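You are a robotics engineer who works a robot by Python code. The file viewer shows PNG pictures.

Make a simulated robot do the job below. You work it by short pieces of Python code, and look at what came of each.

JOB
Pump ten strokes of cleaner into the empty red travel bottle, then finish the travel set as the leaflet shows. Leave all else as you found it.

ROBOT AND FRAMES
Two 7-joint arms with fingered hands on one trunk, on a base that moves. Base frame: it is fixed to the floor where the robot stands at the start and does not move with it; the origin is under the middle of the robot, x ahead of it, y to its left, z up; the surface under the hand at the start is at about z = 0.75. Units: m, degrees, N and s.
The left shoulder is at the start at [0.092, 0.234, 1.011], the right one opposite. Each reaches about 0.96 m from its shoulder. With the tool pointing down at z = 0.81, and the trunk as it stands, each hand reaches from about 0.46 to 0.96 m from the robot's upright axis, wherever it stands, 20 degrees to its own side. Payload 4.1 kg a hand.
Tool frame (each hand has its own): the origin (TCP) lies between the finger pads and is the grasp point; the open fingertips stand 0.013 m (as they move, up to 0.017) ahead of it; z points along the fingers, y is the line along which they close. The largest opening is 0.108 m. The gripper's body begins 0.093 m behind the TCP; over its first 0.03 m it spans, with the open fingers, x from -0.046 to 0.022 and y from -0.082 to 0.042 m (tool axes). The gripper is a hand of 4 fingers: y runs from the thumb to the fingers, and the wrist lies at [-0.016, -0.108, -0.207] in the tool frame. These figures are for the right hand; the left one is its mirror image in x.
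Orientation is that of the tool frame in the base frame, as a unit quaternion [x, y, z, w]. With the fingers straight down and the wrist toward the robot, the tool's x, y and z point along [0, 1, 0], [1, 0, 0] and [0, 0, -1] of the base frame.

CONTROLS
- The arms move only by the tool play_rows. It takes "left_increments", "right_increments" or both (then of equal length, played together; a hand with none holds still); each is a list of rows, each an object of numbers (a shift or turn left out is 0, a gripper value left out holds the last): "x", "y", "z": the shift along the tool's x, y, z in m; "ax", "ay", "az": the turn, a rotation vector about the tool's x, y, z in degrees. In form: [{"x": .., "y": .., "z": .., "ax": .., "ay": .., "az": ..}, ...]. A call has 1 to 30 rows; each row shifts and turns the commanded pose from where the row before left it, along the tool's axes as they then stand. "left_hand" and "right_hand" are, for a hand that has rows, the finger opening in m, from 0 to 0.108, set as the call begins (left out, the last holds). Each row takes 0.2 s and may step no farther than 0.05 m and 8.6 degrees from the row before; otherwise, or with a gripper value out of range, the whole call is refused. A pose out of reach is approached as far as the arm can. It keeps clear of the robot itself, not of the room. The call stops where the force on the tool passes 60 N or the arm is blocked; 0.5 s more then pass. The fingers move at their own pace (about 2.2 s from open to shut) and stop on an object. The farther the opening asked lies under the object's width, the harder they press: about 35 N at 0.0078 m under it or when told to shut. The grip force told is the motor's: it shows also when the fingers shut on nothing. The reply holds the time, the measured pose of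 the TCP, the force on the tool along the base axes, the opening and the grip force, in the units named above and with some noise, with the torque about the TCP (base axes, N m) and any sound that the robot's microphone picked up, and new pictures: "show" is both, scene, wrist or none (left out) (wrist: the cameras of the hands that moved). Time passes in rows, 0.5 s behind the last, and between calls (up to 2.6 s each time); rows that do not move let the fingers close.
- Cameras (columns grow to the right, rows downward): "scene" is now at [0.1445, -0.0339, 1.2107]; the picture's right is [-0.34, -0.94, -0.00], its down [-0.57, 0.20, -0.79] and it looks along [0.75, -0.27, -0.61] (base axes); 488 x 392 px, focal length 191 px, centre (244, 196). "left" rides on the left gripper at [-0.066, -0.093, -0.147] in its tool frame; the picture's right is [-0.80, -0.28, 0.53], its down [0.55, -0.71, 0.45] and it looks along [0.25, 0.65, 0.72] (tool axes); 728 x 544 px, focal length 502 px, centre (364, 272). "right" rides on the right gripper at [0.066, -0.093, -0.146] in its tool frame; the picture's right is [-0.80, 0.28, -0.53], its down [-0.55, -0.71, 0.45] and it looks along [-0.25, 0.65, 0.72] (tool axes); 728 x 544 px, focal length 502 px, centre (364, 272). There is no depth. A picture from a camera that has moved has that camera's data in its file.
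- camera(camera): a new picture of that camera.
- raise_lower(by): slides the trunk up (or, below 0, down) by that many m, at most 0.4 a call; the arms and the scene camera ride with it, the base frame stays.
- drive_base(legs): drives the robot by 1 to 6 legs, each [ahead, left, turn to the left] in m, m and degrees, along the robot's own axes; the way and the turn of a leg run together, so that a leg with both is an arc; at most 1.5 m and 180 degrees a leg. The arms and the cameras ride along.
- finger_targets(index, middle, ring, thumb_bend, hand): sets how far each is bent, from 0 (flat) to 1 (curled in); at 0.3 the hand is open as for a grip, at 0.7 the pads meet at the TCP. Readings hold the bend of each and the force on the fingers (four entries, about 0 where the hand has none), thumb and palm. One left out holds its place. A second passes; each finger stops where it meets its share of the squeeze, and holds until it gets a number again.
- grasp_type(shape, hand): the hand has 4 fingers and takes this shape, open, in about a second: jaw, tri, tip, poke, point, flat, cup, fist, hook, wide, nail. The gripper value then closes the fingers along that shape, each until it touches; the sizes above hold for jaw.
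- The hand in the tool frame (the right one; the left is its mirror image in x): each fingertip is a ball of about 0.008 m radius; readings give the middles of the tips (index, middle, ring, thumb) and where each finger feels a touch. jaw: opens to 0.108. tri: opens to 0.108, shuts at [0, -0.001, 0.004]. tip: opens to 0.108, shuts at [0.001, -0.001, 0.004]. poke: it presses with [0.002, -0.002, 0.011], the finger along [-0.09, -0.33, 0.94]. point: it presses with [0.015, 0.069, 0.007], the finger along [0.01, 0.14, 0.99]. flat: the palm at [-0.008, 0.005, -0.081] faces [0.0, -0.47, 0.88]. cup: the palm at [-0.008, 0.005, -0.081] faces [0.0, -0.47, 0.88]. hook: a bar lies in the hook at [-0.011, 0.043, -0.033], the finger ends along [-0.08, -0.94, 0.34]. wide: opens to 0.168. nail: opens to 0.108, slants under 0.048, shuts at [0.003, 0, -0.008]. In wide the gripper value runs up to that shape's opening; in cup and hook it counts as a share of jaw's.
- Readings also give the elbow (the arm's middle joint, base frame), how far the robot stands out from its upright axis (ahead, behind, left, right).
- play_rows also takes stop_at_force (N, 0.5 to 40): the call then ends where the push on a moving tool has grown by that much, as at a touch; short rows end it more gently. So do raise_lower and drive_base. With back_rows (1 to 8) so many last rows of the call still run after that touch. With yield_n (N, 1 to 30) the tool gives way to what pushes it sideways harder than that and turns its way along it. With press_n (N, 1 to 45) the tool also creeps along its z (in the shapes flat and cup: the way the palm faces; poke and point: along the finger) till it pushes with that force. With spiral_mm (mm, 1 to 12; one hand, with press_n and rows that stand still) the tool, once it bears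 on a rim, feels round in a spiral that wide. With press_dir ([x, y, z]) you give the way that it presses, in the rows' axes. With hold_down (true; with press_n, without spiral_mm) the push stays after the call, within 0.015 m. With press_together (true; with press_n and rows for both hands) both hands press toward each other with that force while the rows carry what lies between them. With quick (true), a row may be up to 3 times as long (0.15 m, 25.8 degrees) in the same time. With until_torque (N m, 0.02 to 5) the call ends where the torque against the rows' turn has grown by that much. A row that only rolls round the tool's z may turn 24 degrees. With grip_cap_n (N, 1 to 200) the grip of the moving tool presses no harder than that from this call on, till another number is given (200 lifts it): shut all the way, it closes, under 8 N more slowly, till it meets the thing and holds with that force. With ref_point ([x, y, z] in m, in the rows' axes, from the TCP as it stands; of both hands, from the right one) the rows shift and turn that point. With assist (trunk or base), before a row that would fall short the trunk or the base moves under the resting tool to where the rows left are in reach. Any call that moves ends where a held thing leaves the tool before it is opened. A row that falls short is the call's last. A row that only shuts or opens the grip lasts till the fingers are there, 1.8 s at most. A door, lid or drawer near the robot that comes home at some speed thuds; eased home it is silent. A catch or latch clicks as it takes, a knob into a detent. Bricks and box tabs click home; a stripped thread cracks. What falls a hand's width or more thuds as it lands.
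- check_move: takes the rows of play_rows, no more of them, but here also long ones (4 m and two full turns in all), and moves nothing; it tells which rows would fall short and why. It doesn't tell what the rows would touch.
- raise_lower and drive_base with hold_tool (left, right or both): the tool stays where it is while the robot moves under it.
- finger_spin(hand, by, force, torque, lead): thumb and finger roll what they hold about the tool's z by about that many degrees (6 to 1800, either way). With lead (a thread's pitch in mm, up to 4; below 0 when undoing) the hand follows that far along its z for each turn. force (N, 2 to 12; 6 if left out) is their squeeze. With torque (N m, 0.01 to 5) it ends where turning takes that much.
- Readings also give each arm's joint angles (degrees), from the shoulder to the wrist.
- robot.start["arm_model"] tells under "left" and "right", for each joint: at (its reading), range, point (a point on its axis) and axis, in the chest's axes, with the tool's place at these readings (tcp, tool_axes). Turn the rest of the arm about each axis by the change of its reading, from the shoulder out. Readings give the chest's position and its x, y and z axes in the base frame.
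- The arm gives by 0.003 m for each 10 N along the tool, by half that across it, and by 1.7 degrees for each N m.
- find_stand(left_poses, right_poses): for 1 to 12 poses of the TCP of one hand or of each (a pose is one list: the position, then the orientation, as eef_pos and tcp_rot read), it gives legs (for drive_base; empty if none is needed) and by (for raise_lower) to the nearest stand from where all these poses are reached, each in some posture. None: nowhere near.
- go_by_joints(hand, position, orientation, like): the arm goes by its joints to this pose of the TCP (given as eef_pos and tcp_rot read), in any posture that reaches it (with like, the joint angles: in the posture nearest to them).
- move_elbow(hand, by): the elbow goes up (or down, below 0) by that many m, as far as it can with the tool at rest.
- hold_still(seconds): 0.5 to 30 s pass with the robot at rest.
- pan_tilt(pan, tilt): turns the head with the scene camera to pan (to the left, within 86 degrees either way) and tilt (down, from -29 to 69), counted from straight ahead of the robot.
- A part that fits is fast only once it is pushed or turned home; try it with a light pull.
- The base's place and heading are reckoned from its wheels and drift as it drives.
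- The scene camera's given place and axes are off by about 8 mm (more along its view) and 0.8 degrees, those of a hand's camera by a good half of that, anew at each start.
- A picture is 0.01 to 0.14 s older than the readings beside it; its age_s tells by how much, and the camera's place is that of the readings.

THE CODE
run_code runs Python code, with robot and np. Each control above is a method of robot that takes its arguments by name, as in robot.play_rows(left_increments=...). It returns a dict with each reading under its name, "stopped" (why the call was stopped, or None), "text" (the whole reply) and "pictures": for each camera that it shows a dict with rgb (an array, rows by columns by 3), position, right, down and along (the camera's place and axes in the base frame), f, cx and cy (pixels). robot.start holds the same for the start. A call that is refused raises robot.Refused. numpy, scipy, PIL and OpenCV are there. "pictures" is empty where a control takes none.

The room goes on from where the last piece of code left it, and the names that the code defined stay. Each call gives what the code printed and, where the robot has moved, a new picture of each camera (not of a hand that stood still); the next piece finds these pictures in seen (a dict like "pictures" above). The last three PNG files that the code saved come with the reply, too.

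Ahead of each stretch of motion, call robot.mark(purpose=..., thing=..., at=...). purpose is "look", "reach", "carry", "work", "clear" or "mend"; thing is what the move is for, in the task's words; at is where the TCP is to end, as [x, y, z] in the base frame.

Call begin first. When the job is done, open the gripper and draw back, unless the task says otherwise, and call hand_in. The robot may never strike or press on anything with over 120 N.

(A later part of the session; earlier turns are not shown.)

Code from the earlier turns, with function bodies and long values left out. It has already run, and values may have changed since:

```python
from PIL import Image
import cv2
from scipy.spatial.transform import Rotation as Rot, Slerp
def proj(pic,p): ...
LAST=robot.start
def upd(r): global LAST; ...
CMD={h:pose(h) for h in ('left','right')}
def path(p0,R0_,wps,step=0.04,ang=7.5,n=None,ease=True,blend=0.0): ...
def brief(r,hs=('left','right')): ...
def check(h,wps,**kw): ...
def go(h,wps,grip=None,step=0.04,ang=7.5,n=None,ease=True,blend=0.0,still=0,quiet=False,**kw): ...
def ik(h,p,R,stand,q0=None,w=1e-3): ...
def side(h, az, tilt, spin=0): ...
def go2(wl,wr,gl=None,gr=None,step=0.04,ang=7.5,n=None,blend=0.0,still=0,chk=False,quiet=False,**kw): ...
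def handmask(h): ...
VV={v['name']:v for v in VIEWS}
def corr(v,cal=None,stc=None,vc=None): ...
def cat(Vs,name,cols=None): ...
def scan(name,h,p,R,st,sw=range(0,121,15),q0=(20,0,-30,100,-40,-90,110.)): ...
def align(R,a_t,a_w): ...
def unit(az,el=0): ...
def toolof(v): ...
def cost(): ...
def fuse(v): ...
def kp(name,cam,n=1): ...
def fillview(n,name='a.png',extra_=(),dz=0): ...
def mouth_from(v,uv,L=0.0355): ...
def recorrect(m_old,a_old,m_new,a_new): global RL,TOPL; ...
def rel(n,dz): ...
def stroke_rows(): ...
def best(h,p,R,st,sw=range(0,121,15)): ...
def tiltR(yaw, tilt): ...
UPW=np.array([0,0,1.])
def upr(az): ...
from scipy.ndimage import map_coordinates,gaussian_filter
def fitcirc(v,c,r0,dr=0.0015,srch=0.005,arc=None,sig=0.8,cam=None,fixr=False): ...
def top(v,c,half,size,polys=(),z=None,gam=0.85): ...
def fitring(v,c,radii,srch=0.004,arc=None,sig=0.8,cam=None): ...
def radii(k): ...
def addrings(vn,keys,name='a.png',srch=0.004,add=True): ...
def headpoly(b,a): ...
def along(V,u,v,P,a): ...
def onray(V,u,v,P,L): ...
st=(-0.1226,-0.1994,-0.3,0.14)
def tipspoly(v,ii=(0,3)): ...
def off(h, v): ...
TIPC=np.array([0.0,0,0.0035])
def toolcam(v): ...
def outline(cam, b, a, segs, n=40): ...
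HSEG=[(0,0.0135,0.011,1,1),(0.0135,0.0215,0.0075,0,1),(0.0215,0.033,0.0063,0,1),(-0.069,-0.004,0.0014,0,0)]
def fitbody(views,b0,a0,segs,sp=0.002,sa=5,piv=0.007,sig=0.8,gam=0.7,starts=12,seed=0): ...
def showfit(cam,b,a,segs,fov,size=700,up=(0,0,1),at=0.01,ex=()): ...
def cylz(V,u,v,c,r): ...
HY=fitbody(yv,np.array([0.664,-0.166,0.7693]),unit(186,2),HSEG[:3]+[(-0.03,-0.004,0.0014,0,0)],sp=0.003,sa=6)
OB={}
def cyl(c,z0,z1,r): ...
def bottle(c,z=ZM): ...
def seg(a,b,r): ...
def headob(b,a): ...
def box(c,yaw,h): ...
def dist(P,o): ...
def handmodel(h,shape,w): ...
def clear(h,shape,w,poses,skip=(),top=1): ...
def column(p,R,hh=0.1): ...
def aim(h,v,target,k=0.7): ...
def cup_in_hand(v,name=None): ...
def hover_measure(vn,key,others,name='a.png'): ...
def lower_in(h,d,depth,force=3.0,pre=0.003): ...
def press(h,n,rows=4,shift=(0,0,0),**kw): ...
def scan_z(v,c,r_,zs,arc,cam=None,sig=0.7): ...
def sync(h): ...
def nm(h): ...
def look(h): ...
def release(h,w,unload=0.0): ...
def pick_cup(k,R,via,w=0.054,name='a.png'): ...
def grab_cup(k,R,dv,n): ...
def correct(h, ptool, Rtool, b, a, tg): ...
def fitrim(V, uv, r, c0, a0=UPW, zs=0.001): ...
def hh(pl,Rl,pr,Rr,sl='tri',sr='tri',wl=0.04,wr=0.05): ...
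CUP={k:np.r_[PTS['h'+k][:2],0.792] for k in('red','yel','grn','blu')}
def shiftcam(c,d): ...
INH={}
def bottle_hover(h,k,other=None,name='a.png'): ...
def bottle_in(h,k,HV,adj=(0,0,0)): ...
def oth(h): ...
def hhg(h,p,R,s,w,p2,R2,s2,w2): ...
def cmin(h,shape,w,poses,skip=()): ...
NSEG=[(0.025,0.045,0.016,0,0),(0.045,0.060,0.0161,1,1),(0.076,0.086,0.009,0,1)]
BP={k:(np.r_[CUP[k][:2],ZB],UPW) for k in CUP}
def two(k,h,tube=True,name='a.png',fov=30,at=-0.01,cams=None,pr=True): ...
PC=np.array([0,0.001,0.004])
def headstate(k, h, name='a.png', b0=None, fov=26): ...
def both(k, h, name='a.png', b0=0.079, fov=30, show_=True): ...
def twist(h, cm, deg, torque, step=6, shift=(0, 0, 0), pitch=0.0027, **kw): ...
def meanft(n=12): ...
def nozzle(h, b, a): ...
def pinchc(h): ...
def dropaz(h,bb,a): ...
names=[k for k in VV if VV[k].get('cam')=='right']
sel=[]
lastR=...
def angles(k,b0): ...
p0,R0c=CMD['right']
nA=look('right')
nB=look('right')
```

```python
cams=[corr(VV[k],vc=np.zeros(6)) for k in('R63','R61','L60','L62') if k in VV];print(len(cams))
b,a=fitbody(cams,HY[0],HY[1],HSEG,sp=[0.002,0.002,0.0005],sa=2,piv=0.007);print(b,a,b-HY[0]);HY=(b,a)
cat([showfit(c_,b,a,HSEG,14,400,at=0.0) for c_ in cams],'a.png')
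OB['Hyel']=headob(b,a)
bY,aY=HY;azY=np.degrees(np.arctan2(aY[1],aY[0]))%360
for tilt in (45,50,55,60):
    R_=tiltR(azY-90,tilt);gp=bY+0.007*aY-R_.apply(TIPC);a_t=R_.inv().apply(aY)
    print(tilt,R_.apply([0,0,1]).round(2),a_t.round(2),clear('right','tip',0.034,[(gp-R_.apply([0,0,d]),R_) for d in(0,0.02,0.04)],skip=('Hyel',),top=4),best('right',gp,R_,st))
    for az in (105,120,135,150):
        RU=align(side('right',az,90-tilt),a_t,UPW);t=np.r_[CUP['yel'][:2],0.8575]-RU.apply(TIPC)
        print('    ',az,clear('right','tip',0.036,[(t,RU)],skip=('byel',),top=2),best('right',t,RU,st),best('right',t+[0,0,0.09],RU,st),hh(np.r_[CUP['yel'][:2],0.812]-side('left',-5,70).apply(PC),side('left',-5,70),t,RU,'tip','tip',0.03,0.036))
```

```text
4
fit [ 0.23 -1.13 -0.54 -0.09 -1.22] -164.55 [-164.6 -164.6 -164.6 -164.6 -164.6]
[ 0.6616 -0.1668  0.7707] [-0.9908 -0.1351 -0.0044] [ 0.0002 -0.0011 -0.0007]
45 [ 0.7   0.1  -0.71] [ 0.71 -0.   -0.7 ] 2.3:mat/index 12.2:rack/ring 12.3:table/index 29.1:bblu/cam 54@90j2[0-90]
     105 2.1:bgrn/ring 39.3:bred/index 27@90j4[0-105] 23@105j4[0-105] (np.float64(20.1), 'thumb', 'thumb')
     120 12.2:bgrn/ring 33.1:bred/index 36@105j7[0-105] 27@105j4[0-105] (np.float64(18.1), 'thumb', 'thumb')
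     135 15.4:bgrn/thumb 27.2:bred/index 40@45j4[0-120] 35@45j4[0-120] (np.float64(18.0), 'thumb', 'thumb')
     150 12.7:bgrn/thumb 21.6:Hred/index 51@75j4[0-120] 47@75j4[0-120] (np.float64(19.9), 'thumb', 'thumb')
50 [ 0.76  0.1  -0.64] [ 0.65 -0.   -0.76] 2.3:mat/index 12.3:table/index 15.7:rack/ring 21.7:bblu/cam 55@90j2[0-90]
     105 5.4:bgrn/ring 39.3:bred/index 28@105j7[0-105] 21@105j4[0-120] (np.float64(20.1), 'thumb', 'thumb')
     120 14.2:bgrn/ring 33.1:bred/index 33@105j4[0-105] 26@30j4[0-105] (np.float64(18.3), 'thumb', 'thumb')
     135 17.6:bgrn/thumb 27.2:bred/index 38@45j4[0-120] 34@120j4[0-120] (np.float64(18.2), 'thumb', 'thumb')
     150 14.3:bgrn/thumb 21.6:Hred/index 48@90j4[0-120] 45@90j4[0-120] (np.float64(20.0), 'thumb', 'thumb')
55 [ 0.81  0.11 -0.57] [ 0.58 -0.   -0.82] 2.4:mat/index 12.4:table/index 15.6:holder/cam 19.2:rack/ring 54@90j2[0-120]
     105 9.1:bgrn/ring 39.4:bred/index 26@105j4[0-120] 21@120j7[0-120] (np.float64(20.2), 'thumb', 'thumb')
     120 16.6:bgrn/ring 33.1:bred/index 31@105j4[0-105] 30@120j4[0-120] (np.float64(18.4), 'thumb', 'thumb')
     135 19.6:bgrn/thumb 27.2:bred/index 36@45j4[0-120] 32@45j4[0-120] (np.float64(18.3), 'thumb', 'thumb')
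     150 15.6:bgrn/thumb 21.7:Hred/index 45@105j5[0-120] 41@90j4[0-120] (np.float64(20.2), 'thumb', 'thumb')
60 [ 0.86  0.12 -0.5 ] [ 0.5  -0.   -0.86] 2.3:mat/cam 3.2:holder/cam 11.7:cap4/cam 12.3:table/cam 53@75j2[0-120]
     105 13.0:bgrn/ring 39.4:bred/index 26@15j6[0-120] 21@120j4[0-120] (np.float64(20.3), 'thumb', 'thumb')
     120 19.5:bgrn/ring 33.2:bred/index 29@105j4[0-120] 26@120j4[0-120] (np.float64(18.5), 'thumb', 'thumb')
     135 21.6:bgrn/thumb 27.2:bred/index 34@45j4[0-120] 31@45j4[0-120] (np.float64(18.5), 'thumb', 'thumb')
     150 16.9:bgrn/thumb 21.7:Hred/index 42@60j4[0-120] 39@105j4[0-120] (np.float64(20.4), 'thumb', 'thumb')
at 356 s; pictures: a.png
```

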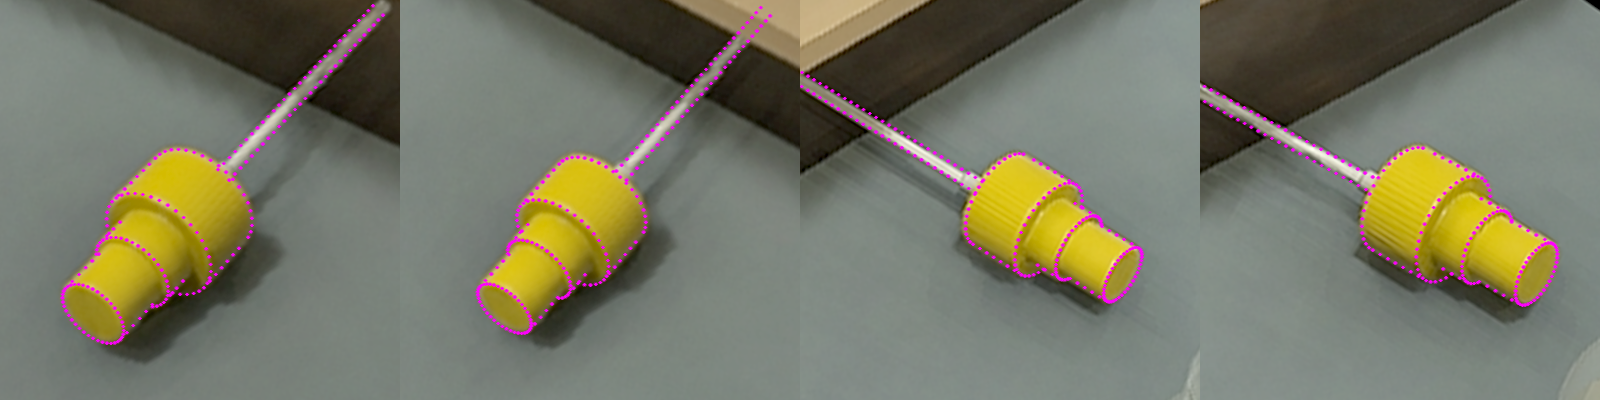

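```python
PC=np.array([0,-0.0012,0.004])
RY=tiltR(azY-90,45);gpY=bY+0.007*aY-RY.apply(TIPC);preY=gpY-RY.apply([0,0,0.025])+[0,0,0.012]
pr0,Rr0=CMD['right'];pl0,Rl0=CMD['left']
wr=[(np.array([0.53,-0.12,0.905]),tiltR(85,18)),(preY+[-0.005,0,0.03],RY),(preY,RY)]
RH=side('left',-4,70);pH=np.r_[CUP['yel'][:2],0.8115]-RH.apply(PC)
wl=[(pl0-Rl0.apply([0,0,0.04]),Rl0),(np.array([0.362,-0.035,0.845]),side('left',-45,70)),(pH-RH.apply([0,0,0.065]),RH),(pH-RH.apply([0,0,0.03]),RH)]
print('R',clear('right','tip',0.06,path(pr0,Rr0,wr,step=0.006,ang=3,blend=3),top=4))
print('L',clear('left','tip',0.044,path(pl0,Rl0,wl+[(pH,RH)],step=0.006,ang=3,blend=2),top=6))
r=go2(wl+[(pH,RH)],wr+[(gpY,RY)],chk=True,blend=0.4,step=0.03,ang=8)
for sw in (0,15,30):
    pass
scan('yelhold','left',pH,RH,st,sw=range(-30,61,15),q0=LAST['left_joint angles'])
```

```text
R 20.6:rack/thumb 27.5:Hred/index 30.9:Hyel/index 32.0:mat/index
L 2.4:bred/index 4.8:byel/thumb 7.6:holder/ring 8.1:bgrn/thumb 12.4:cyel/thumb 13.3:cred/index
16 left hand would fall short: row 8 (row 8: joint 4, 5 at its end (1 is at the shoulder); short by 0.006 m and 3.0 degrees; another posture of the arm reaches the last pose; with assist the robot looks for a place from which the rows are in reach)
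left fingertips at the last pose, as now bent (base frame): [[0.432, -0.099, 0.813], [0.363, -0.115, 0.828], [0.351, -0.115, 0.814], [0.427, -0.139, 0.813]]
right fingertips at the last pose, as now bent (base frame): [[0.645, -0.146, 0.764], [0.657, -0.143, 0.776], [0.629, -0.181, 0.834], [0.658, -0.196, 0.772]]
yelhold      -30:2(j2) -15:12(j2) 0:20(j4) 15:17(j6) 30:5(j6) 45:-6(j6) 60:-14(j6)
at 356 s; pictures: scene
```

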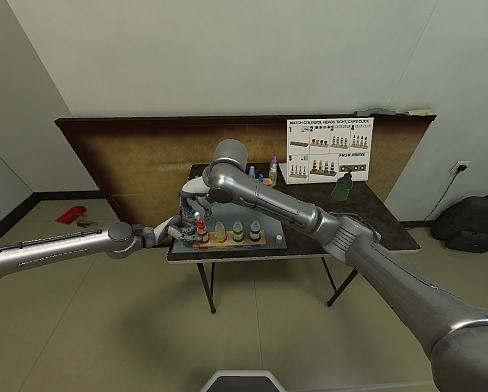

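```python
def sim(h,P,q0=None):
    q=np.array(q0 if q0 is not None else LAST[h+'_joint angles'],float);out=[]
    for p,R_ in P:
        q,e1,e2,mg,pts=ik(h,p,R_,st,q);out.append(q.round(0))
    return np.array(out)
opts={
 'A':[(pl0-Rl0.apply([0,0,0.032]),Rl0),(np.array([0.392,-0.022,0.822]),side('left',-62,72)),(np.array([0.382,-0.075,0.82]),side('left',-22,72)),(pH-RH.apply([0,0,0.045]),RH)],
 'B':[(pl0-Rl0.apply([0,0,0.032]),Rl0),(np.array([0.392,-0.025,0.822]),side('left',-75,72)),(np.array([0.375,-0.10,0.82]),side('left',-45,72)),(pH-RH.apply([0,0,0.045]),RH)],
 'C':[(pl0-Rl0.apply([0,0,0.036]),Rl0),(np.array([0.425,-0.005,0.822]),side('left',-45,72)),(np.array([0.388,-0.03,0.82]),side('left',-12,72)),(np.array([0.384,-0.09,0.822]),RH),(pH-RH.apply([0,0,0.04]),RH)],
}
for k,w in opts.items():
    print(k,clear('left','tip',0.044,path(pl0,Rl0,w,step=0.005,ang=3,blend=2)[5:],top=3))
    check('left',w+[(pH,RH)],blend=0.3,step=0.025,ang=7)
print(sim('left',path(pl0,Rl0,opts['A']+[(pH,RH)],step=0.025,ang=7)))
```

```text
A 8.7:bred/index 22.3:cred/index 26.0:Hred/index
18 every row is in reach
left fingertips at the last pose, as now bent (base frame): [[0.432, -0.099, 0.814], [0.363, -0.114, 0.829], [0.351, -0.115, 0.814], [0.427, -0.139, 0.813]]
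B -4.4:bred/index 16.0:holder/ring 19.6:cred/index
18 every row is in reach
left fingertips at the last pose, as now bent (base frame): [[0.432, -0.099, 0.813], [0.363, -0.115, 0.828], [0.351, -0.115, 0.814], [0.427, -0.139, 0.813]]
C 13.0:bred/thumb 22.6:byel/thumb 23.9:cred/thumb
20 every row is in reach
left fingertips at the last pose, as now bent (base frame): [[0.432, -0.099, 0.814], [0.364, -0.115, 0.828], [0.351, -0.115, 0.814], [0.428, -0.139, 0.813]]
[[ 35.  71. -66. 119.  93.   2.  49.]
 [ 29.  71. -64. 116.  51.   6.  88.]
 [ 12.  63. -44. 120.  39.  -6.  92.]
 [  3.  55. -35. 122.  26. -13.  99.]
 [ -4.  48. -30. 125.  14. -19. 104.]
 [ -8.  41. -28. 127.   3. -23. 108.]
 [-12.  34. -26. 128.  -6. -28. 110.]
 [-14.  26. -26. 129. -15. -33. 111.]
 [-16.  18. -27. 128. -25. -37. 113.]
 [-17.  12. -29. 127. -36. -40. 118.]
 [-17.   8. -32. 125. -48. -43. 125.]
 [-16.   6. -35. 122. -59. -50. 134.]
 [-13.   5. -39. 119. -66. -59. 140.]
 [-10.   2. -43. 115. -71. -70. 144.]
 [ -6.  -2. -45. 111. -75. -79. 146.]
 [ -3.  -4. -45. 107. -77. -84. 147.]
 [ -0.  -4. -44. 103. -75. -83. 149.]
 [  1.  -4. -43. 101. -74. -83. 150.]]
at 356 s; pictures: scene
```

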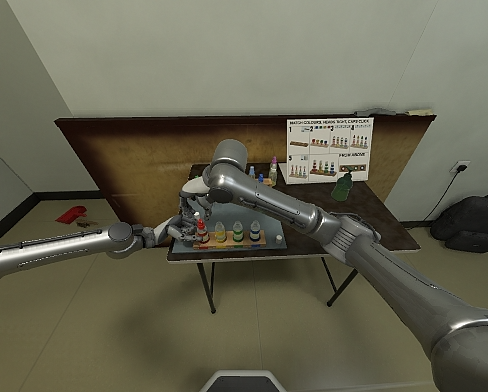

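```python
wl=[(pl0-Rl0.apply([0,0,0.038]),Rl0),(np.array([0.392,-0.012,0.822]),side('left',-58,72)),(np.array([0.376,-0.068,0.82]),side('left',-20,72)),(pH-RH.apply([0,0,0.052])-[0,0,0.008],RH),(pH-RH.apply([0,0,0.034]),RH)]
print('L',clear('left','tip',0.044,path(pl0,Rl0,wl,step=0.005,ang=3,blend=2)[6:],top=4))
r=go2(wl,wr,chk=True,blend=0.3,step=0.025,ang=6.5)
if 'every row' in r['text']:
    robot.mark(purpose='clear',thing='red bottle',at=wl[0][0].tolist())
    release('left',0.044,0.0)
    upd(robot.grasp_type(shape='tip',hand='right'))
    robot.mark(purpose='reach',thing='yellow head',at=gpY.tolist())
    go2(wl,wr,gr=0.036,blend=0.3,step=0.025,ang=6.5,still=1)
    nl=look('left');nr=look('right');cl=corr(VV[nl],vc=np.zeros(6));cr=corr(VV[nr],vc=np.zeros(6))
    b,a=fitbody([cr],bY,aY,HSEG,sp=[0.0015,0.0015,0.0006],sa=1.2,piv=0.007);print(b,a,(b-bY)*1000)
    bb,ab=fitbody([cl],*BP['yel'],NSEG,sp=[0.0012,0.0012,0.0005],sa=1.2,piv=0.05);print(bb,ab)
    cat([showfit(cl,bb,ab,NSEG,45,800,at=0.05),showfit(cr,b,a,HSEG,30,800,at=0.005)],'a.png')
```

```text
L 13.7:bred/index 20.2:byel/thumb 27.0:cred/index 27.2:bgrn/thumb
18 every row is in reach
left fingertips at the last pose, as now bent (base frame): [[0.4, -0.096, 0.825], [0.332, -0.112, 0.84], [0.319, -0.112, 0.826], [0.396, -0.136, 0.825]]
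right fingertips at the last pose, as now bent (base frame): [[0.627, -0.148, 0.793], [0.64, -0.146, 0.806], [0.612, -0.184, 0.864], [0.641, -0.198, 0.802]]
left p [ 0.3927 -0.1146  0.8257] z [ 0.937 -0.078 -0.34 ] y [ 0.081  0.997 -0.004] F [0.5, -0.1, -0.1] T [0.04, 0.02, 0.01] w 0.0452 g 0.0 ff [0.1, 0.0, 0.0, 0.0, 0.0, 0.0] J [16.2, 14.4, -54.3, 129.6, 120.2, 112.7, -42.5]
right p [ 0.6336 -0.1732  0.8043] z [ 0.699  0.087 -0.71 ] y [-0.125  0.992 -0.002] F [-0.6, 1.1, 0.6] T [0.01, 0.01, 0.02] w 0.0334 g 0.1 ff [0.1, 0.0, 0.0, 0.0, 0.0, 0.0] J [51.4, 27.1, -55.3, 89.5, 47.9, -40.7, -47.6]
   left joints allow a turn about the tool's z of : [200.0, -70.0]
   right joints allow a turn about the tool's z of : [60.0, -210.0]
   left err mm [-3.9  1.   1.2] deg [-0.25 -0.11 -0.65]
   right err mm [-1.1 -2.7  1.5] deg [-0.12  0.24 -0.61]
fit [1.34 1.7  0.59 0.48 0.64] -29.02 [-29. -29. -29. -29. -29.]
[ 0.663  -0.1652  0.7714] [-0.9921 -0.1248 -0.0137] [1.3445 1.63   0.6573]
fit [-1.01  1.65 -0.16 -0.29 -0.66] -24.15 [-24.2 -24.2 -24.2 -24.2 -24.2]
[ 0.4306 -0.1173  0.7716] [ 0.011  -0.0063  0.9999]
at 363 s; pictures: scene, right, left, a.png
```

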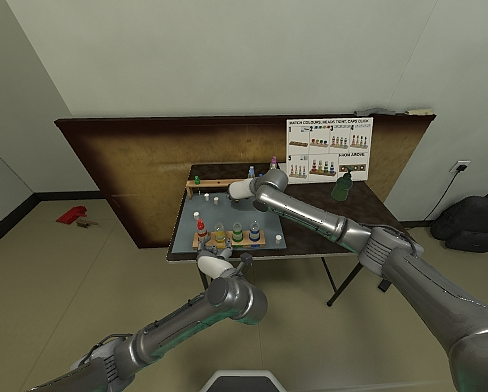

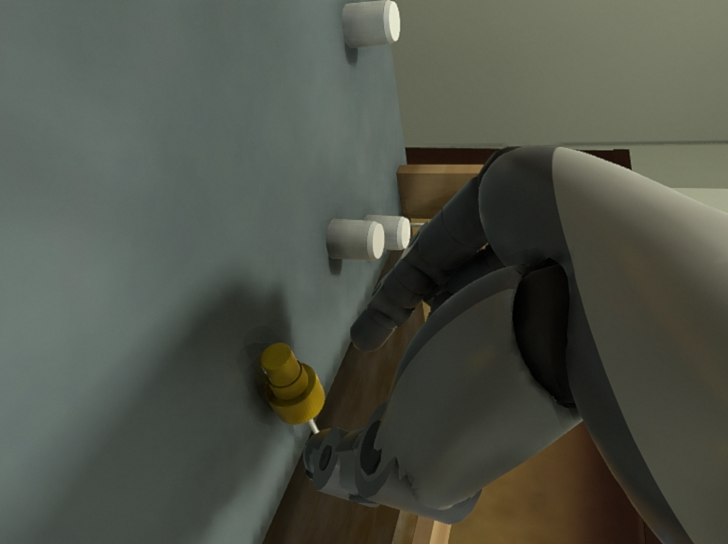

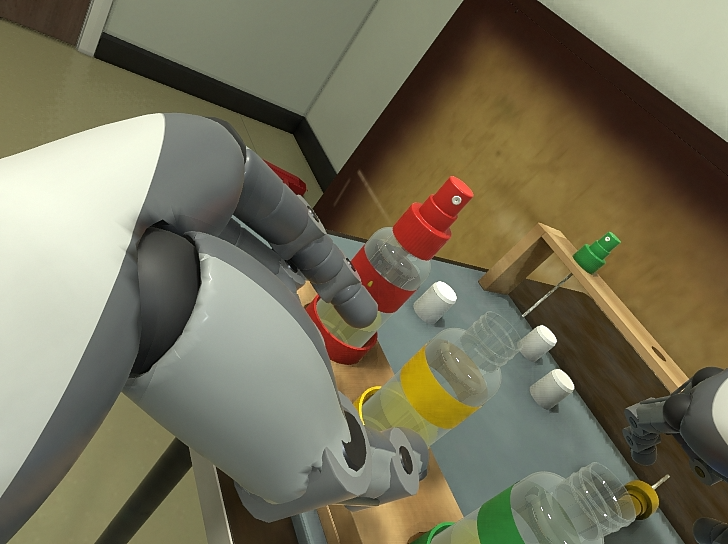

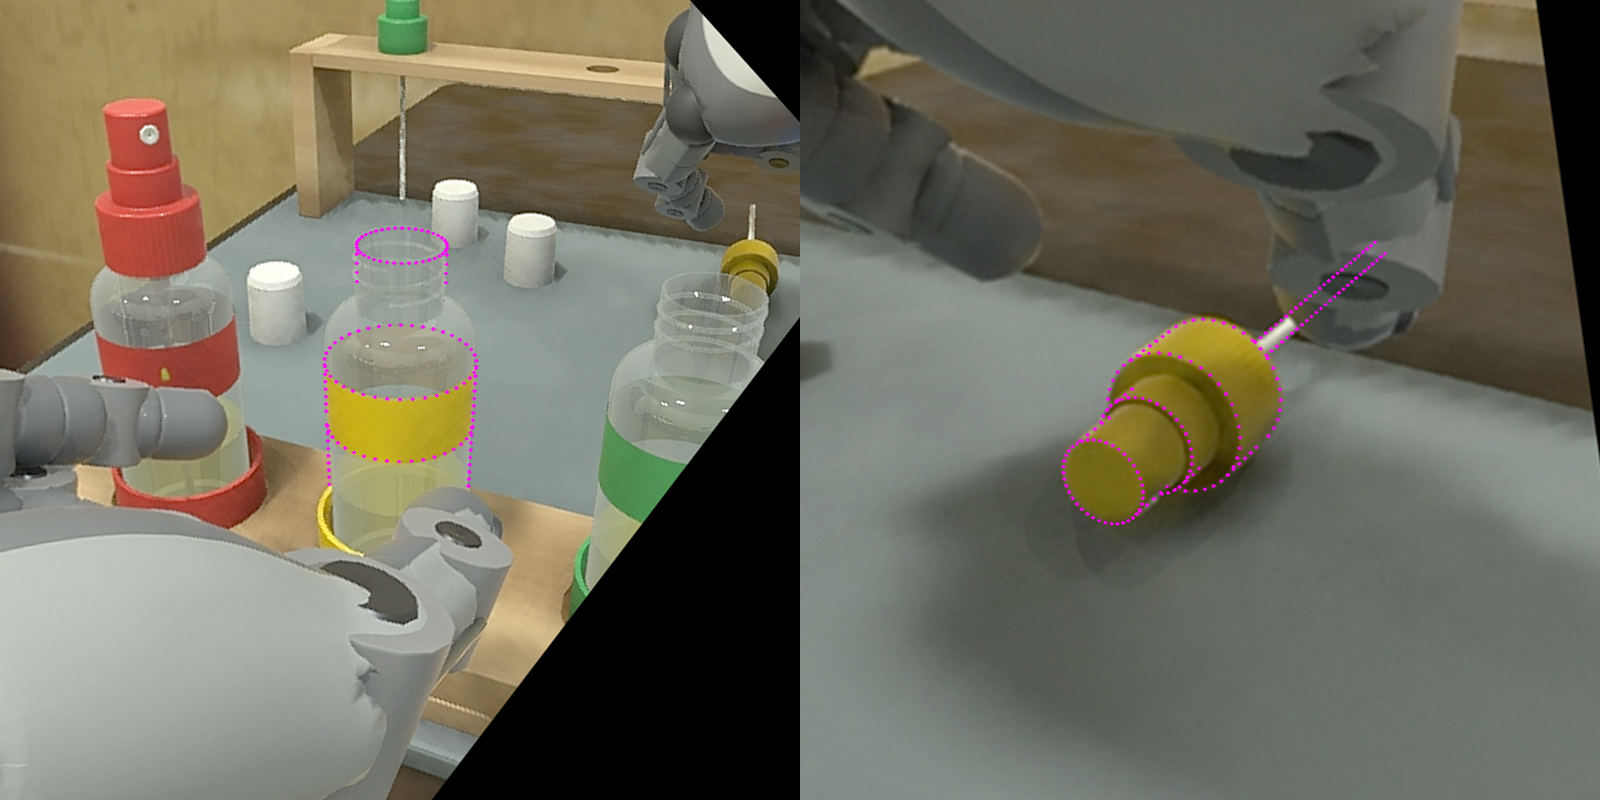

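```python
bY=np.array([0.6618,-0.1661,0.7718]);aY=a
gpY=bY+0.007*aY-RY.apply(TIPC)+[0,0,0.0003]
BP['yel']=(bb,ab);tH=np.r_[(bb+0.04*ab)[:2],0.8115]-RH.apply(PC)
wl=[(CMD['left'][0]+tH-VV[nl]['tool'][0],RH)];wr=[(CMD['right'][0]+gpY-VV[nr]['tool'][0],RY)]
r=go2(wl,wr,chk=True,step=0.012)
if 'every row' in r['text']:
    go2(wl,wr,step=0.012)
    nl=look('left');nr=look('right');cl=corr(VV[nl],vc=np.zeros(6));cr=corr(VV[nr],vc=np.zeros(6))
    b,a=fitbody([cr],bY,aY,HSEG,sp=[0.001,0.001,0.001],sa=1.2,piv=0.007);p,R=VV[nr]['tool'];print('collar in tool',(R.inv().apply(b+0.00675*a-p)*1000).round(1))
    bb,ab=fitbody([cl],*BP['yel'],NSEG,sp=[0.0012,0.0012,0.0005],sa=1.2,piv=0.05);pl,Rl=VV[nl]['tool'];print(bb,ab,'bottle in tool',(Rl.inv().apply(bb+0.04*ab-pl)*1000).round(1))
    cat([showfit(cl,bb,ab,NSEG,45,800,at=0.05),showfit(cr,b,a,HSEG,30,800,at=0.005)],'a.png')
```

```text
4 every row is in reach
left fingertips at the last pose, as now bent (base frame): [[0.434, -0.087, 0.813], [0.377, -0.115, 0.823], [0.362, -0.118, 0.81], [0.428, -0.147, 0.811]]
right fingertips at the last pose, as now bent (base frame): [[0.652, -0.142, 0.77], [0.624, -0.175, 0.815], [0.63, -0.178, 0.834], [0.66, -0.192, 0.771]]
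left p [ 0.4288 -0.115   0.8148] z [ 0.937 -0.076 -0.34 ] y [ 0.079  0.997 -0.005] F [-1.4, 0.2, -0.2] T [0.01, -0.03, 0.0] w 0.0452 g 0.0 ff [0.0, 0.0, 0.0, 0.1, 0.1, 0.0] J [15.6, 12.1, -49.1, 124.0, 122.0, 106.0, -41.7]
right p [ 0.6523 -0.1674  0.7721] z [ 0.699  0.087 -0.71 ] y [-0.125  0.992 -0.002] F [0.8, -0.2, -0.3] T [-0.01, -0.01, 0.0] w 0.0334 g 0.0 ff [0.1, 0.0, 0.0, 0.0, 0.1, 0.1] J [52.2, 24.4, -56.9, 81.7, 50.7, -36.3, -52.1]
   left joints allow a turn about the tool's z of : [210.0, -60.0]
   right joints allow a turn about the tool's z of : [50.0, -190.0]
   left err mm [-1.   1.9  2.7] deg [-0.31 -0.1  -0.55]
   right err mm [-0.9 -2.7 -1. ] deg [-0.12  0.24 -0.61]
fit [-0.11  0.31 -1.2   0.39 -0.34] -24.97 [-25. -25. -25. -25. -25.]
collar in tool [-0.2  0.6  3.4]
fit [ 1.51 -0.23  0.43  1.48 -0.16] -23.41 [-23.4 -23.4 -23.4 -23.4 -23.4]
[ 0.4318 -0.1188  0.7721] [0.0162 0.0191 0.9997] bottle in tool [ 0.8 -1.7  3.9]
at 364 s; pictures: scene, right, left, a.png
```

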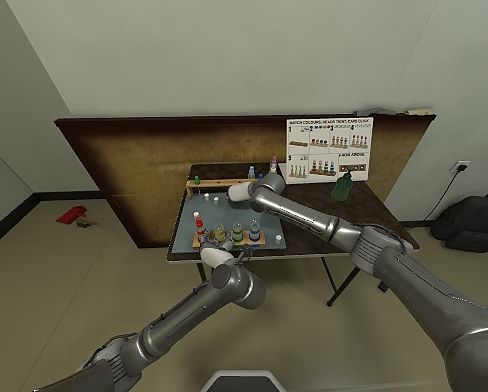

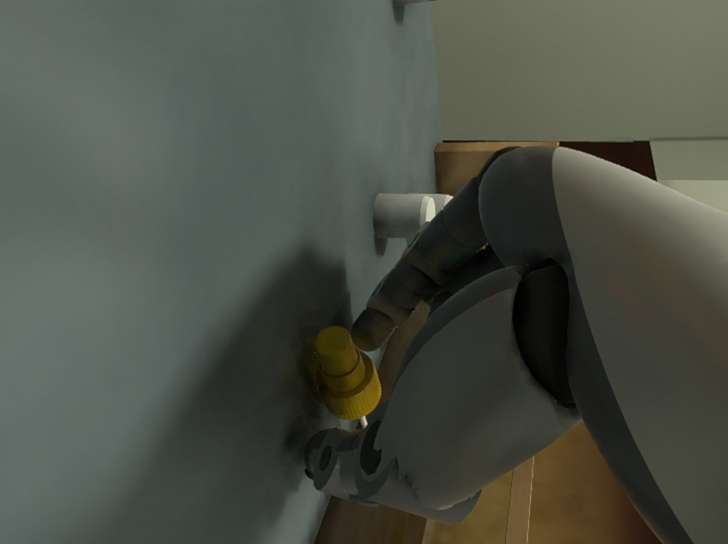

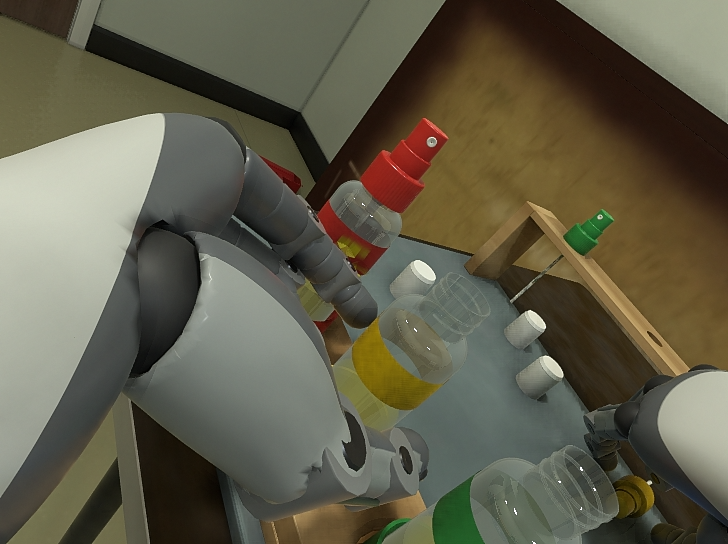

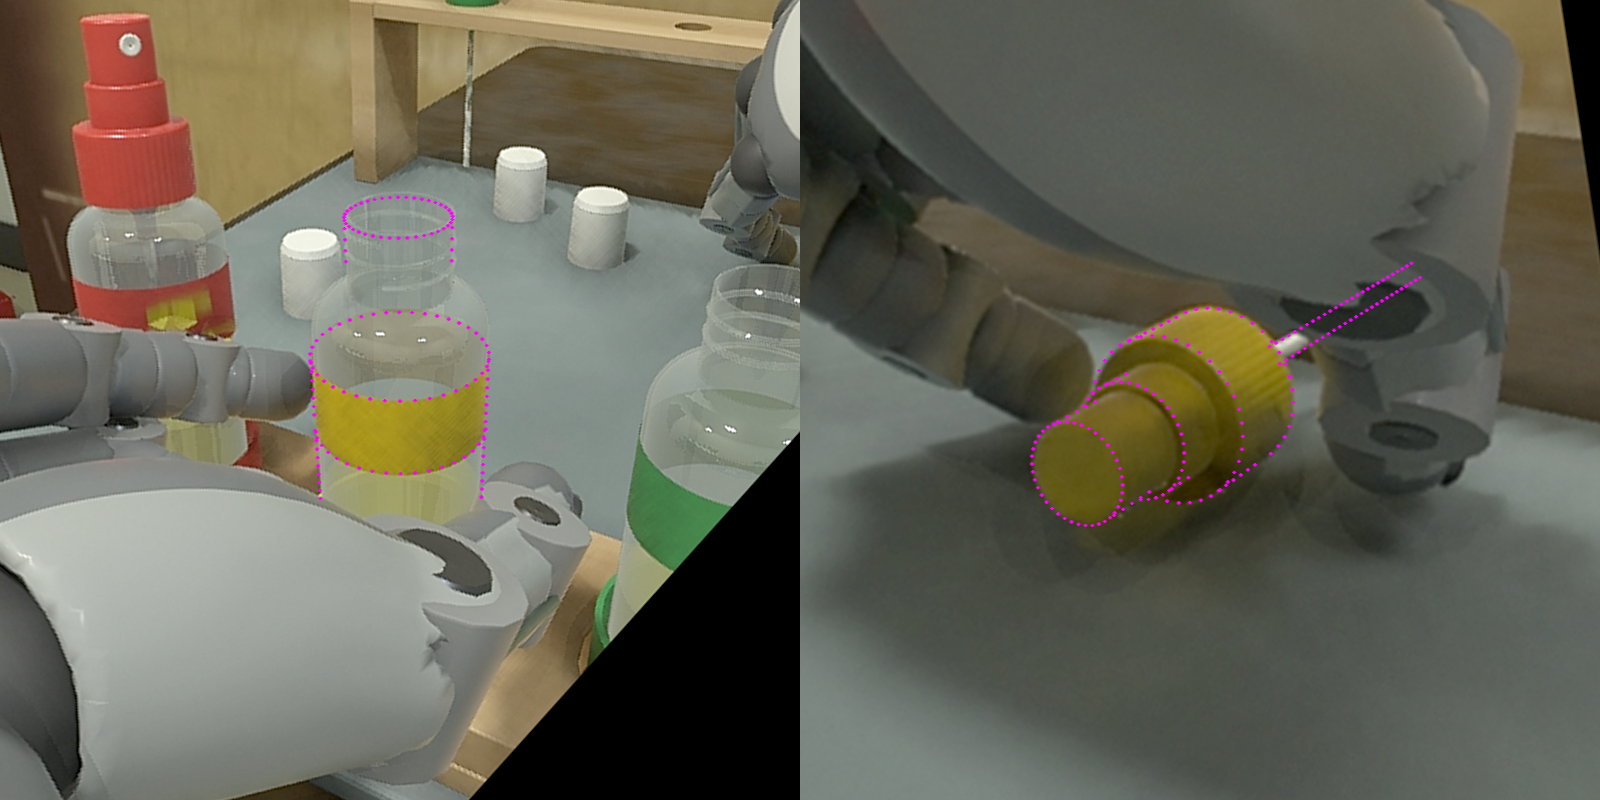

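```python
r=upd(robot.play_rows(left_increments=[dict(x=0.)]*2,right_increments=[dict(x=0.)]*2,left_hand=0.0,right_hand=0.0,grip_cap_n=8));brief(r)
nl=look('left');nr=look('right');cl=corr(VV[nl],vc=np.zeros(6));cr=corr(VV[nr],vc=np.zeros(6));p,R=VV[nr]['tool']
b,a=fitbody([cr],b,a,HSEG,sp=[0.001,0.001,0.001],sa=2,piv=0.007);INH['right']=(R.inv().apply(b-p),R.inv().apply(a));print(INH['right'],(R.inv().apply(b+0.00675*a-p)*1000).round(1))
bb,ab=fitbody([cl],bb,ab,NSEG,sp=[0.0012,0.0012,0.0005],sa=2,piv=0.05);BP['yel']=(bb,ab);print(bb,ab,bb+0.086*ab)
cat([showfit(cl,bb,ab,NSEG,45,800,at=0.05),showfit(cr,b,a,HSEG,30,800,at=0.005)],'a.png')
b_t,a_t=INH['right'];RU=align(side('right',135,45),a_t,UPW);mo=bb+0.086*ab
hov=mo+[0,0,0.069+0.009]-RU.apply(b_t);pr0,Rr0=CMD['right'];S_=Slerp([0,1],Rot.concatenate([Rr0,RU]))
wr=[(pr0+[-0.015,-0.002,0.018],Rr0),(pr0+[-0.08,-0.008,0.065],S_([0.08])[0]),(np.array([0.52,-0.16,0.925]),S_([0.5])[0]),(hov+[0.02,-0.008,0.006],S_([0.92])[0]),(hov,RU)]
P=path(pr0,Rr0,wr,step=0.006,ang=3,blend=3)
print(clear('right','tip',0.022,P[2:],skip=('Hyel',),top=4),min(hh(*CMD['left'],p_,R_,'tip','tip',0.03,0.022) for p_,R_ in P))
pts=np.array([p_+R_.apply(b_t+a_t*s) for p_,R_ in P[2:] for s in(-0.069,-0.05,-0.03,0.033)])
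print({k:round(1000*min(dist(pts,o).min() for o in OB[k]),1) for k in('bred','byel','bgrn','Hred','cap2','mat','rack','spray')})
check('right',wr+[(hov-[0,0,0.087],RU)],blend=0.6,step=0.03,ang=8)
```

```text
left p [ 0.4286 -0.1149  0.8149] z [ 0.937 -0.078 -0.34 ] y [ 0.081  0.997 -0.004] F [-0.7, 0.3, -0.1] T [0.03, 0.0, 0.0] w 0.026 g 8.1 ff [6.5, 0.1, 0.0, 0.0, 6.5, 0.0] J [15.6, 12.1, -49.2, 124.0, 122.0, 106.0, -41.7]
right p [ 0.6523 -0.1677  0.7725] z [ 0.699  0.087 -0.71 ] y [-0.125  0.992 -0.002] F [-0.2, -0.2, 0.8] T [-0.03, -0.01, 0.02] w 0.0175 g 7.6 ff [7.1, 0.0, 0.0, 0.0, 7.1, 0.0] J [52.2, 24.4, -56.8, 81.8, 50.7, -36.3, -52.1]
   left_mean force : [-0.11, -0.06, 0.0]
   left_touch : [[-0.0009, 0.0152, 0.0051], None, None, [0.0006, -0.0156, 0.0024]]
   right_mean force : [-0.16, -0.12, 0.29]
   right_touch : [[0.0006, 0.0105, 0.0047], None, None, [-0.0004, -0.0113, 0.0026]]
   left joints allow a turn about the tool's z of : [210.0, -60.0]
   right joints allow a turn about the tool's z of : [50.0, -190.0]
fit [ 0.6  -0.79 -0.23 -0.85 -0.68] -19.88 [-19.9 -19.9 -19.9 -19.9 -19.9]
(array([-0.0049,  0.0002,  0.009 ]), array([ 0.7088, -0.0121, -0.7053])) [-0.1  0.1  4.2]
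fit [ 0.39  1.09  0.57 -0.1  -0.08] -23.86 [-23.9 -23.9 -23.9 -23.9 -23.9]
[ 0.4322 -0.1176  0.7727] [0.0174 0.0172 0.9997] [ 0.4337 -0.1161  0.8586]
13.5:mat/index 14.7:rack/ring 23.2:bblu/cam 23.5:table/index (np.float64(85.4), 'cam', 'cam')
{'bred': np.float64(49.0), 'byel': np.float64(9.8), 'bgrn': np.float64(51.1), 'Hred': np.float64(46.7), 'cap2': np.float64(76.8), 'mat': np.float64(21.4), 'rack': np.float64(10.5), 'spray': np.float64(74.3)}
20 every row is in reach
right fingertips at the last pose, as now bent (base frame): [[0.445, -0.104, 0.857], [0.467, -0.155, 0.894], [0.478, -0.171, 0.888], [0.422, -0.128, 0.857]]
at 366 s; pictures: scene, right, left, a.png
```

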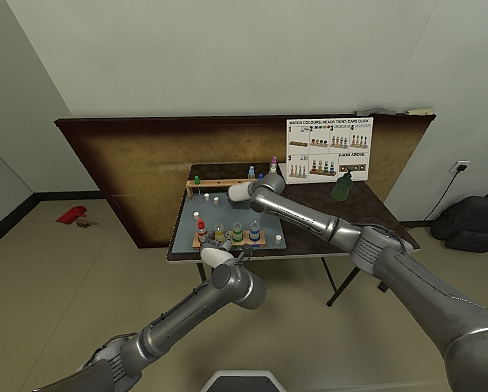

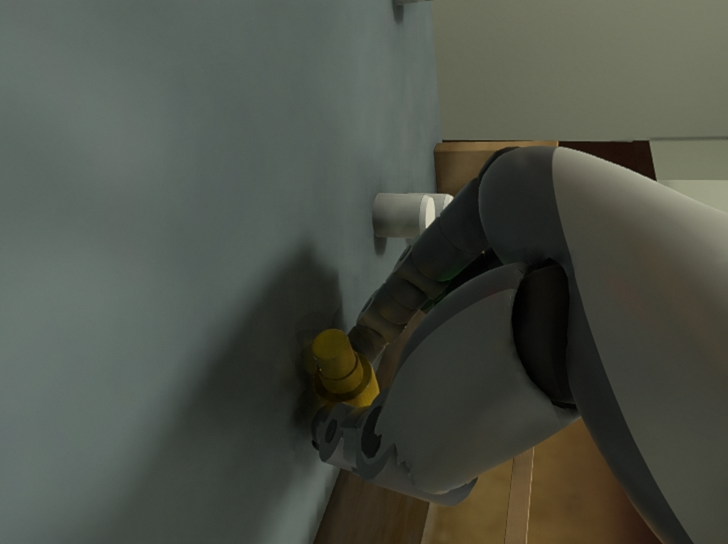

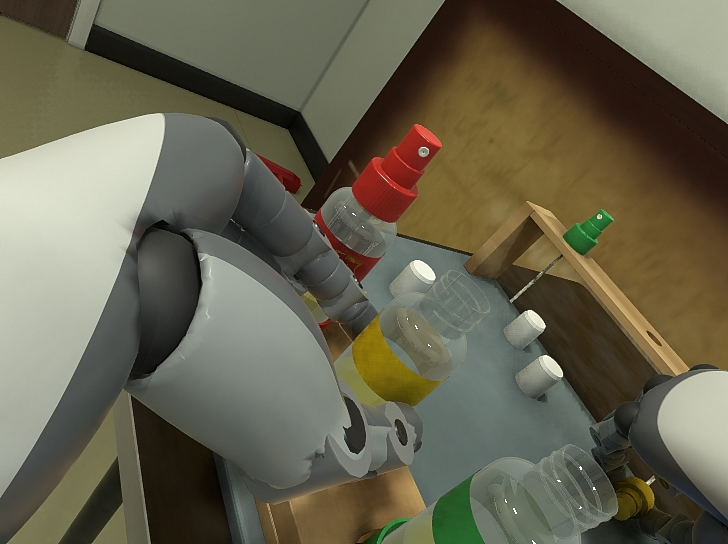

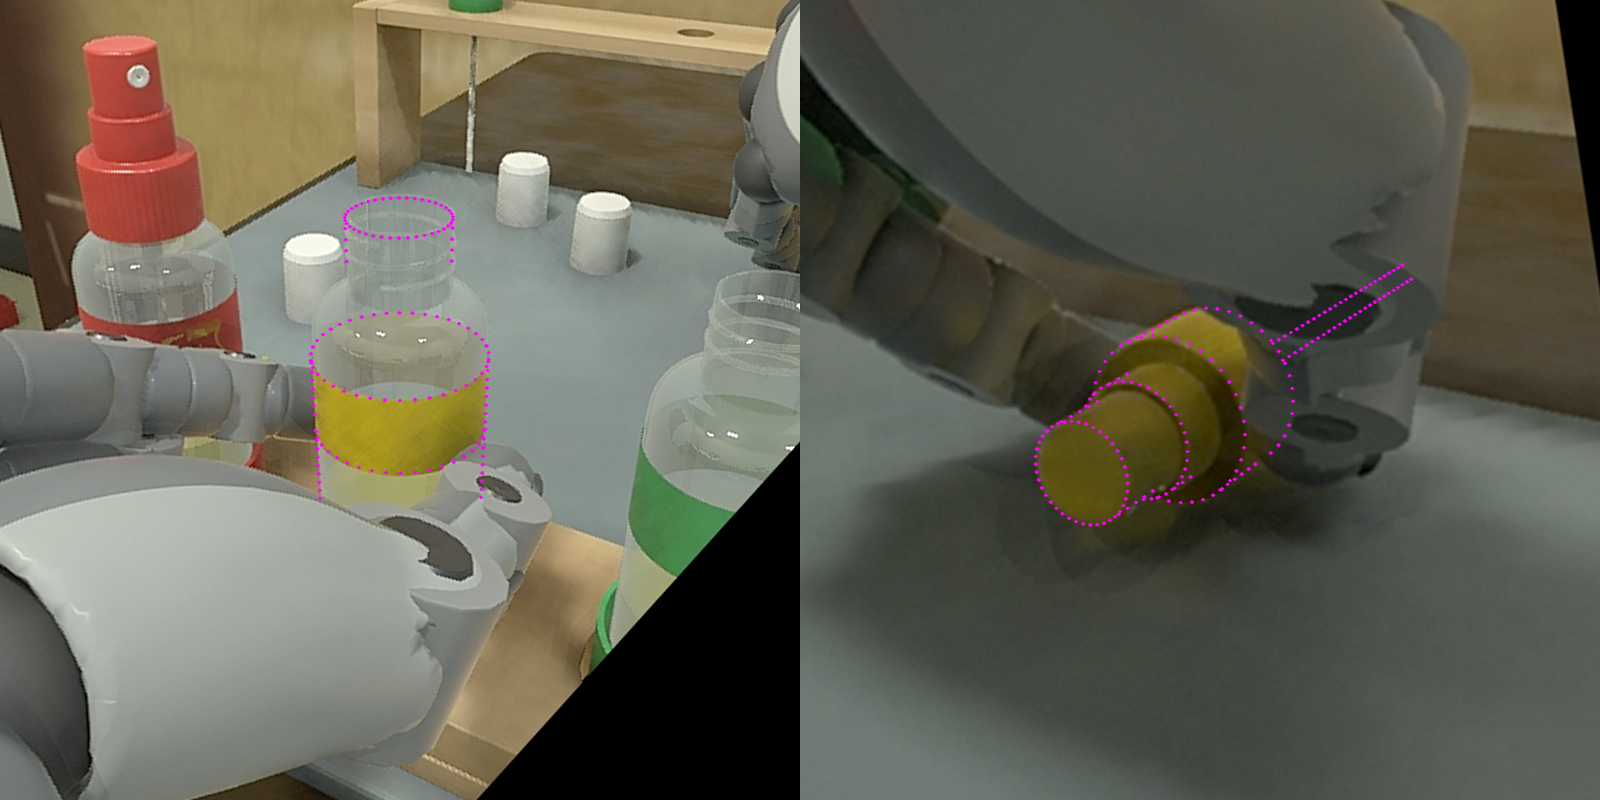

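```python
wr=[(pr0+[-0.018,-0.002,0.03],S_([0.07])[0]),(pr0+[-0.062,-0.005,0.08],S_([0.25])[0]),(np.array([0.53,-0.16,0.925]),S_([0.6])[0]),(hov+[0.02,-0.008,0.006],S_([0.94])[0]),(hov,RU)]
P=path(pr0,Rr0,wr,step=0.006,ang=3,blend=3)
print(clear('right','tip',0.022,P[2:],skip=('Hyel',),top=5),min(hh(*CMD['left'],p_,R_,'tip','tip',0.03,0.022) for p_,R_ in P))
pts=np.array([p_+R_.apply(b_t+a_t*s) for p_,R_ in P[1:] for s in(-0.069,-0.05,-0.03,0.033)])
cl_={k:round(1000*min(dist(pts,o).min() for o in OB[k]),1) for k in('byel','mat','table','rack')};print(cl_)
r=check('right',wr+[(hov-[0,0,0.087],RU)],blend=0.6,step=0.03,ang=8)
if 'every row' in r['text'] and min(cl_.values())>8:
    robot.mark(purpose='carry',thing='yellow head',at=(hov-[0,0,0.086]).tolist())
    go('right',wr,blend=0.6,step=0.03,ang=8,still=1)
    HV=two('yel','right',fov=42,at=-0.045)
```

```text
9.8:rack/ring 15.4:mat/index 25.4:table/index 34.0:bblu/cam 43.5:cap2/middle (np.float64(96.3), 'thumb', 'thumb')
{'byel': np.float64(9.8), 'mat': np.float64(16.6), 'table': np.float64(26.1), 'rack': np.float64(9.2)}
17 every row is in reach
right fingertips at the last pose, as now bent (base frame): [[0.444, -0.105, 0.857], [0.467, -0.155, 0.895], [0.478, -0.171, 0.888], [0.422, -0.129, 0.857]]
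right p [ 0.4355 -0.1178  0.947 ] z [-0.502  0.499 -0.706] y [ 0.714  0.7   -0.013] F [0.6, -0.3, -0.6] T [0.03, 0.03, 0.0] w 0.0168 g 8.3 ff [7.0, 0.0, 0.0, 0.1, 7.1, 0.0] J [48.6, 24.7, -33.2, 109.4, 77.4, -72.2, 41.1]
   left_touch : [[-0.0004, 0.0136, 0.0043], None, None, [0.0011, -0.016, 0.0014]]
   right_touch : [[0.0003, 0.0109, 0.0048], None, None, [0.0001, -0.011, 0.0039]]
   right joints allow a turn about the tool's z of : [170.0, -120.0]
   err mm [-0.2  0.4  0.6] deg [-0.07  0.   -0.55]
fit [ 0.63 -0.66 -0.35 -1.04 -0.68] -45.82 [-45.8 -45.8 -45.8 -45.8 -45.8]
fit [-0.73  0.11  0.02  0.14 -1.39] -54.07 [-54.1 -54.1 -53.7 -53.7 -53.7]
 mouth [ 0.4344 -0.1171  0.8583] [ 0.0274 -0.0021  0.9996] 
 head [ 0.4314 -0.1153  0.9381] [ 0.0245 -0.      0.9997] mouth-base mm [  3.   -1.8 -79.9] mouth-tip [  4.7  -1.8 -10.9]
at 370 s; pictures: scene, right, a.png
```

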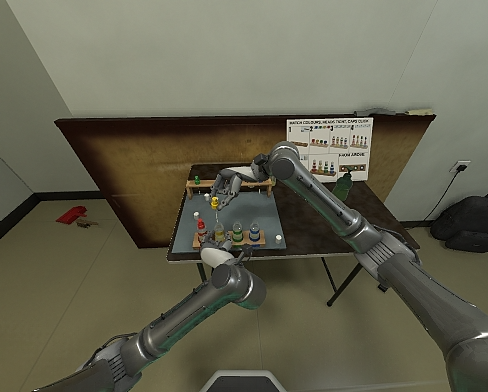

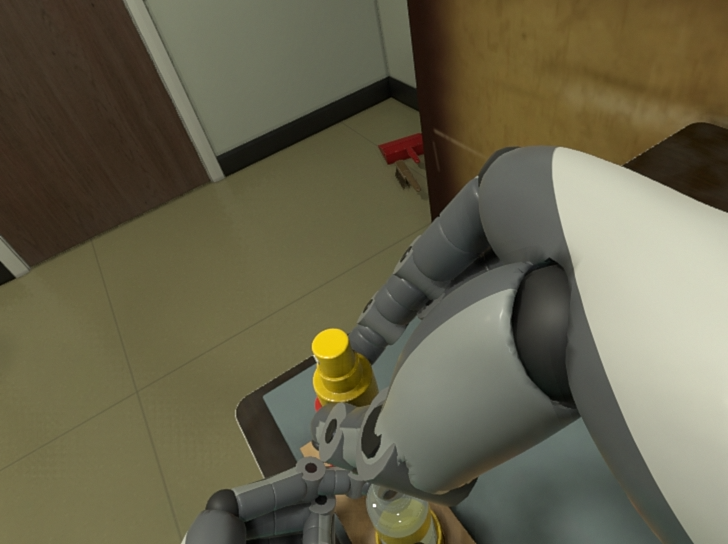

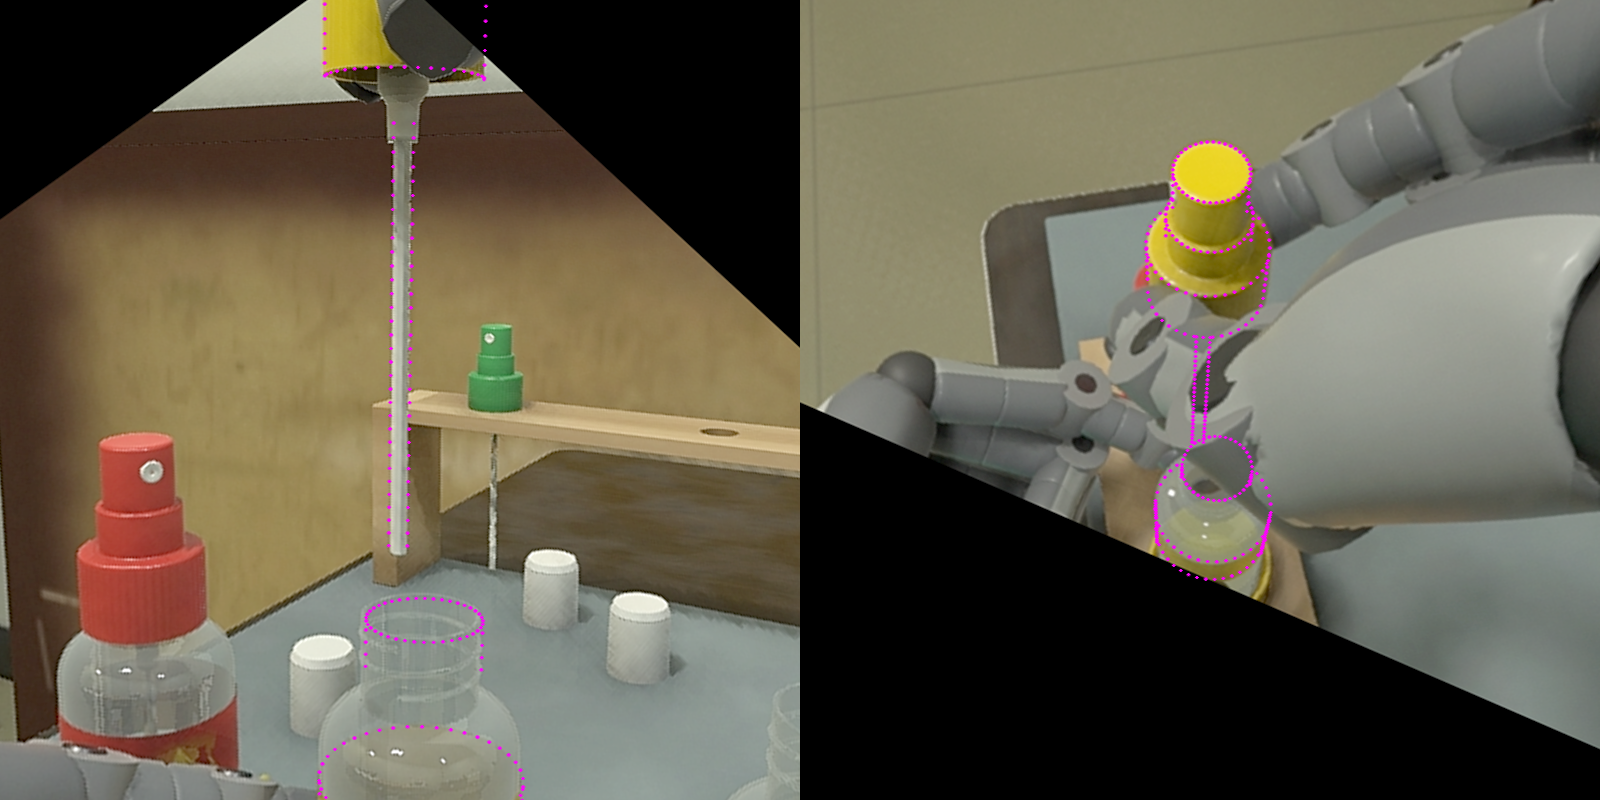

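```python
p,R,b,a,m,ab=HV;m=m+[-0.0005,0.0004,0];BP['yel']=(m-0.086*ab,ab)
pn,Rn=correct('right',p,R,b,a,m+[0,0,0.005])
r=go('right',[(pn+[0,0,0.071],Rn),(pn,Rn)],step=0.013,ang=1.5,still=1)
HV=two('yel','right',tube=False,fov=22,at=-0.004)
```

```text
right p [ 0.4388 -0.1194  0.8708] z [-0.487  0.5   -0.716] y [0.713 0.702 0.005] F [0.0, -0.1, -0.3] T [0.01, 0.03, 0.02] w 0.0168 g 7.9 ff [6.9, 0.0, 0.0, 0.1, 7.0, 0.1] J [42.9, 23.7, -36.5, 105.8, 74.1, -67.4, 32.8]
   left_touch : [[0.0, 0.0144, 0.0039], None, None, [0.0016, -0.0161, 0.003]]
   right_touch : [[0.0006, 0.0111, 0.0032], None, None, [-0.0002, -0.0118, 0.0038]]
   right joints allow a turn about the tool's z of : [180.0, -110.0]
   err mm [ 0.8  0.2 -0.9] deg [ 0.12  0.11 -0.45]
fit [-0.42 -1.23  0.66 -0.5  -0.15] -40.5 [-40.5 -40.5 -40.5 -40.4 -40.4]
fit [ 0.19 -0.04  1.06 -1.29  1.17] -68.86 [-68.9 -68.9 -68.9 -68.9 -68.9]
 mouth [ 0.4336 -0.118   0.8589] [ 0.0292 -0.011   0.9995] 
 head [ 0.4361 -0.1176  0.8633] [-0.0212 -0.0213  0.9995] mouth-base mm [-2.6 -0.4 -4.3] mouth-tip [-4.  -1.9 64.6]
at 372 s; pictures: scene, right, a.png
```

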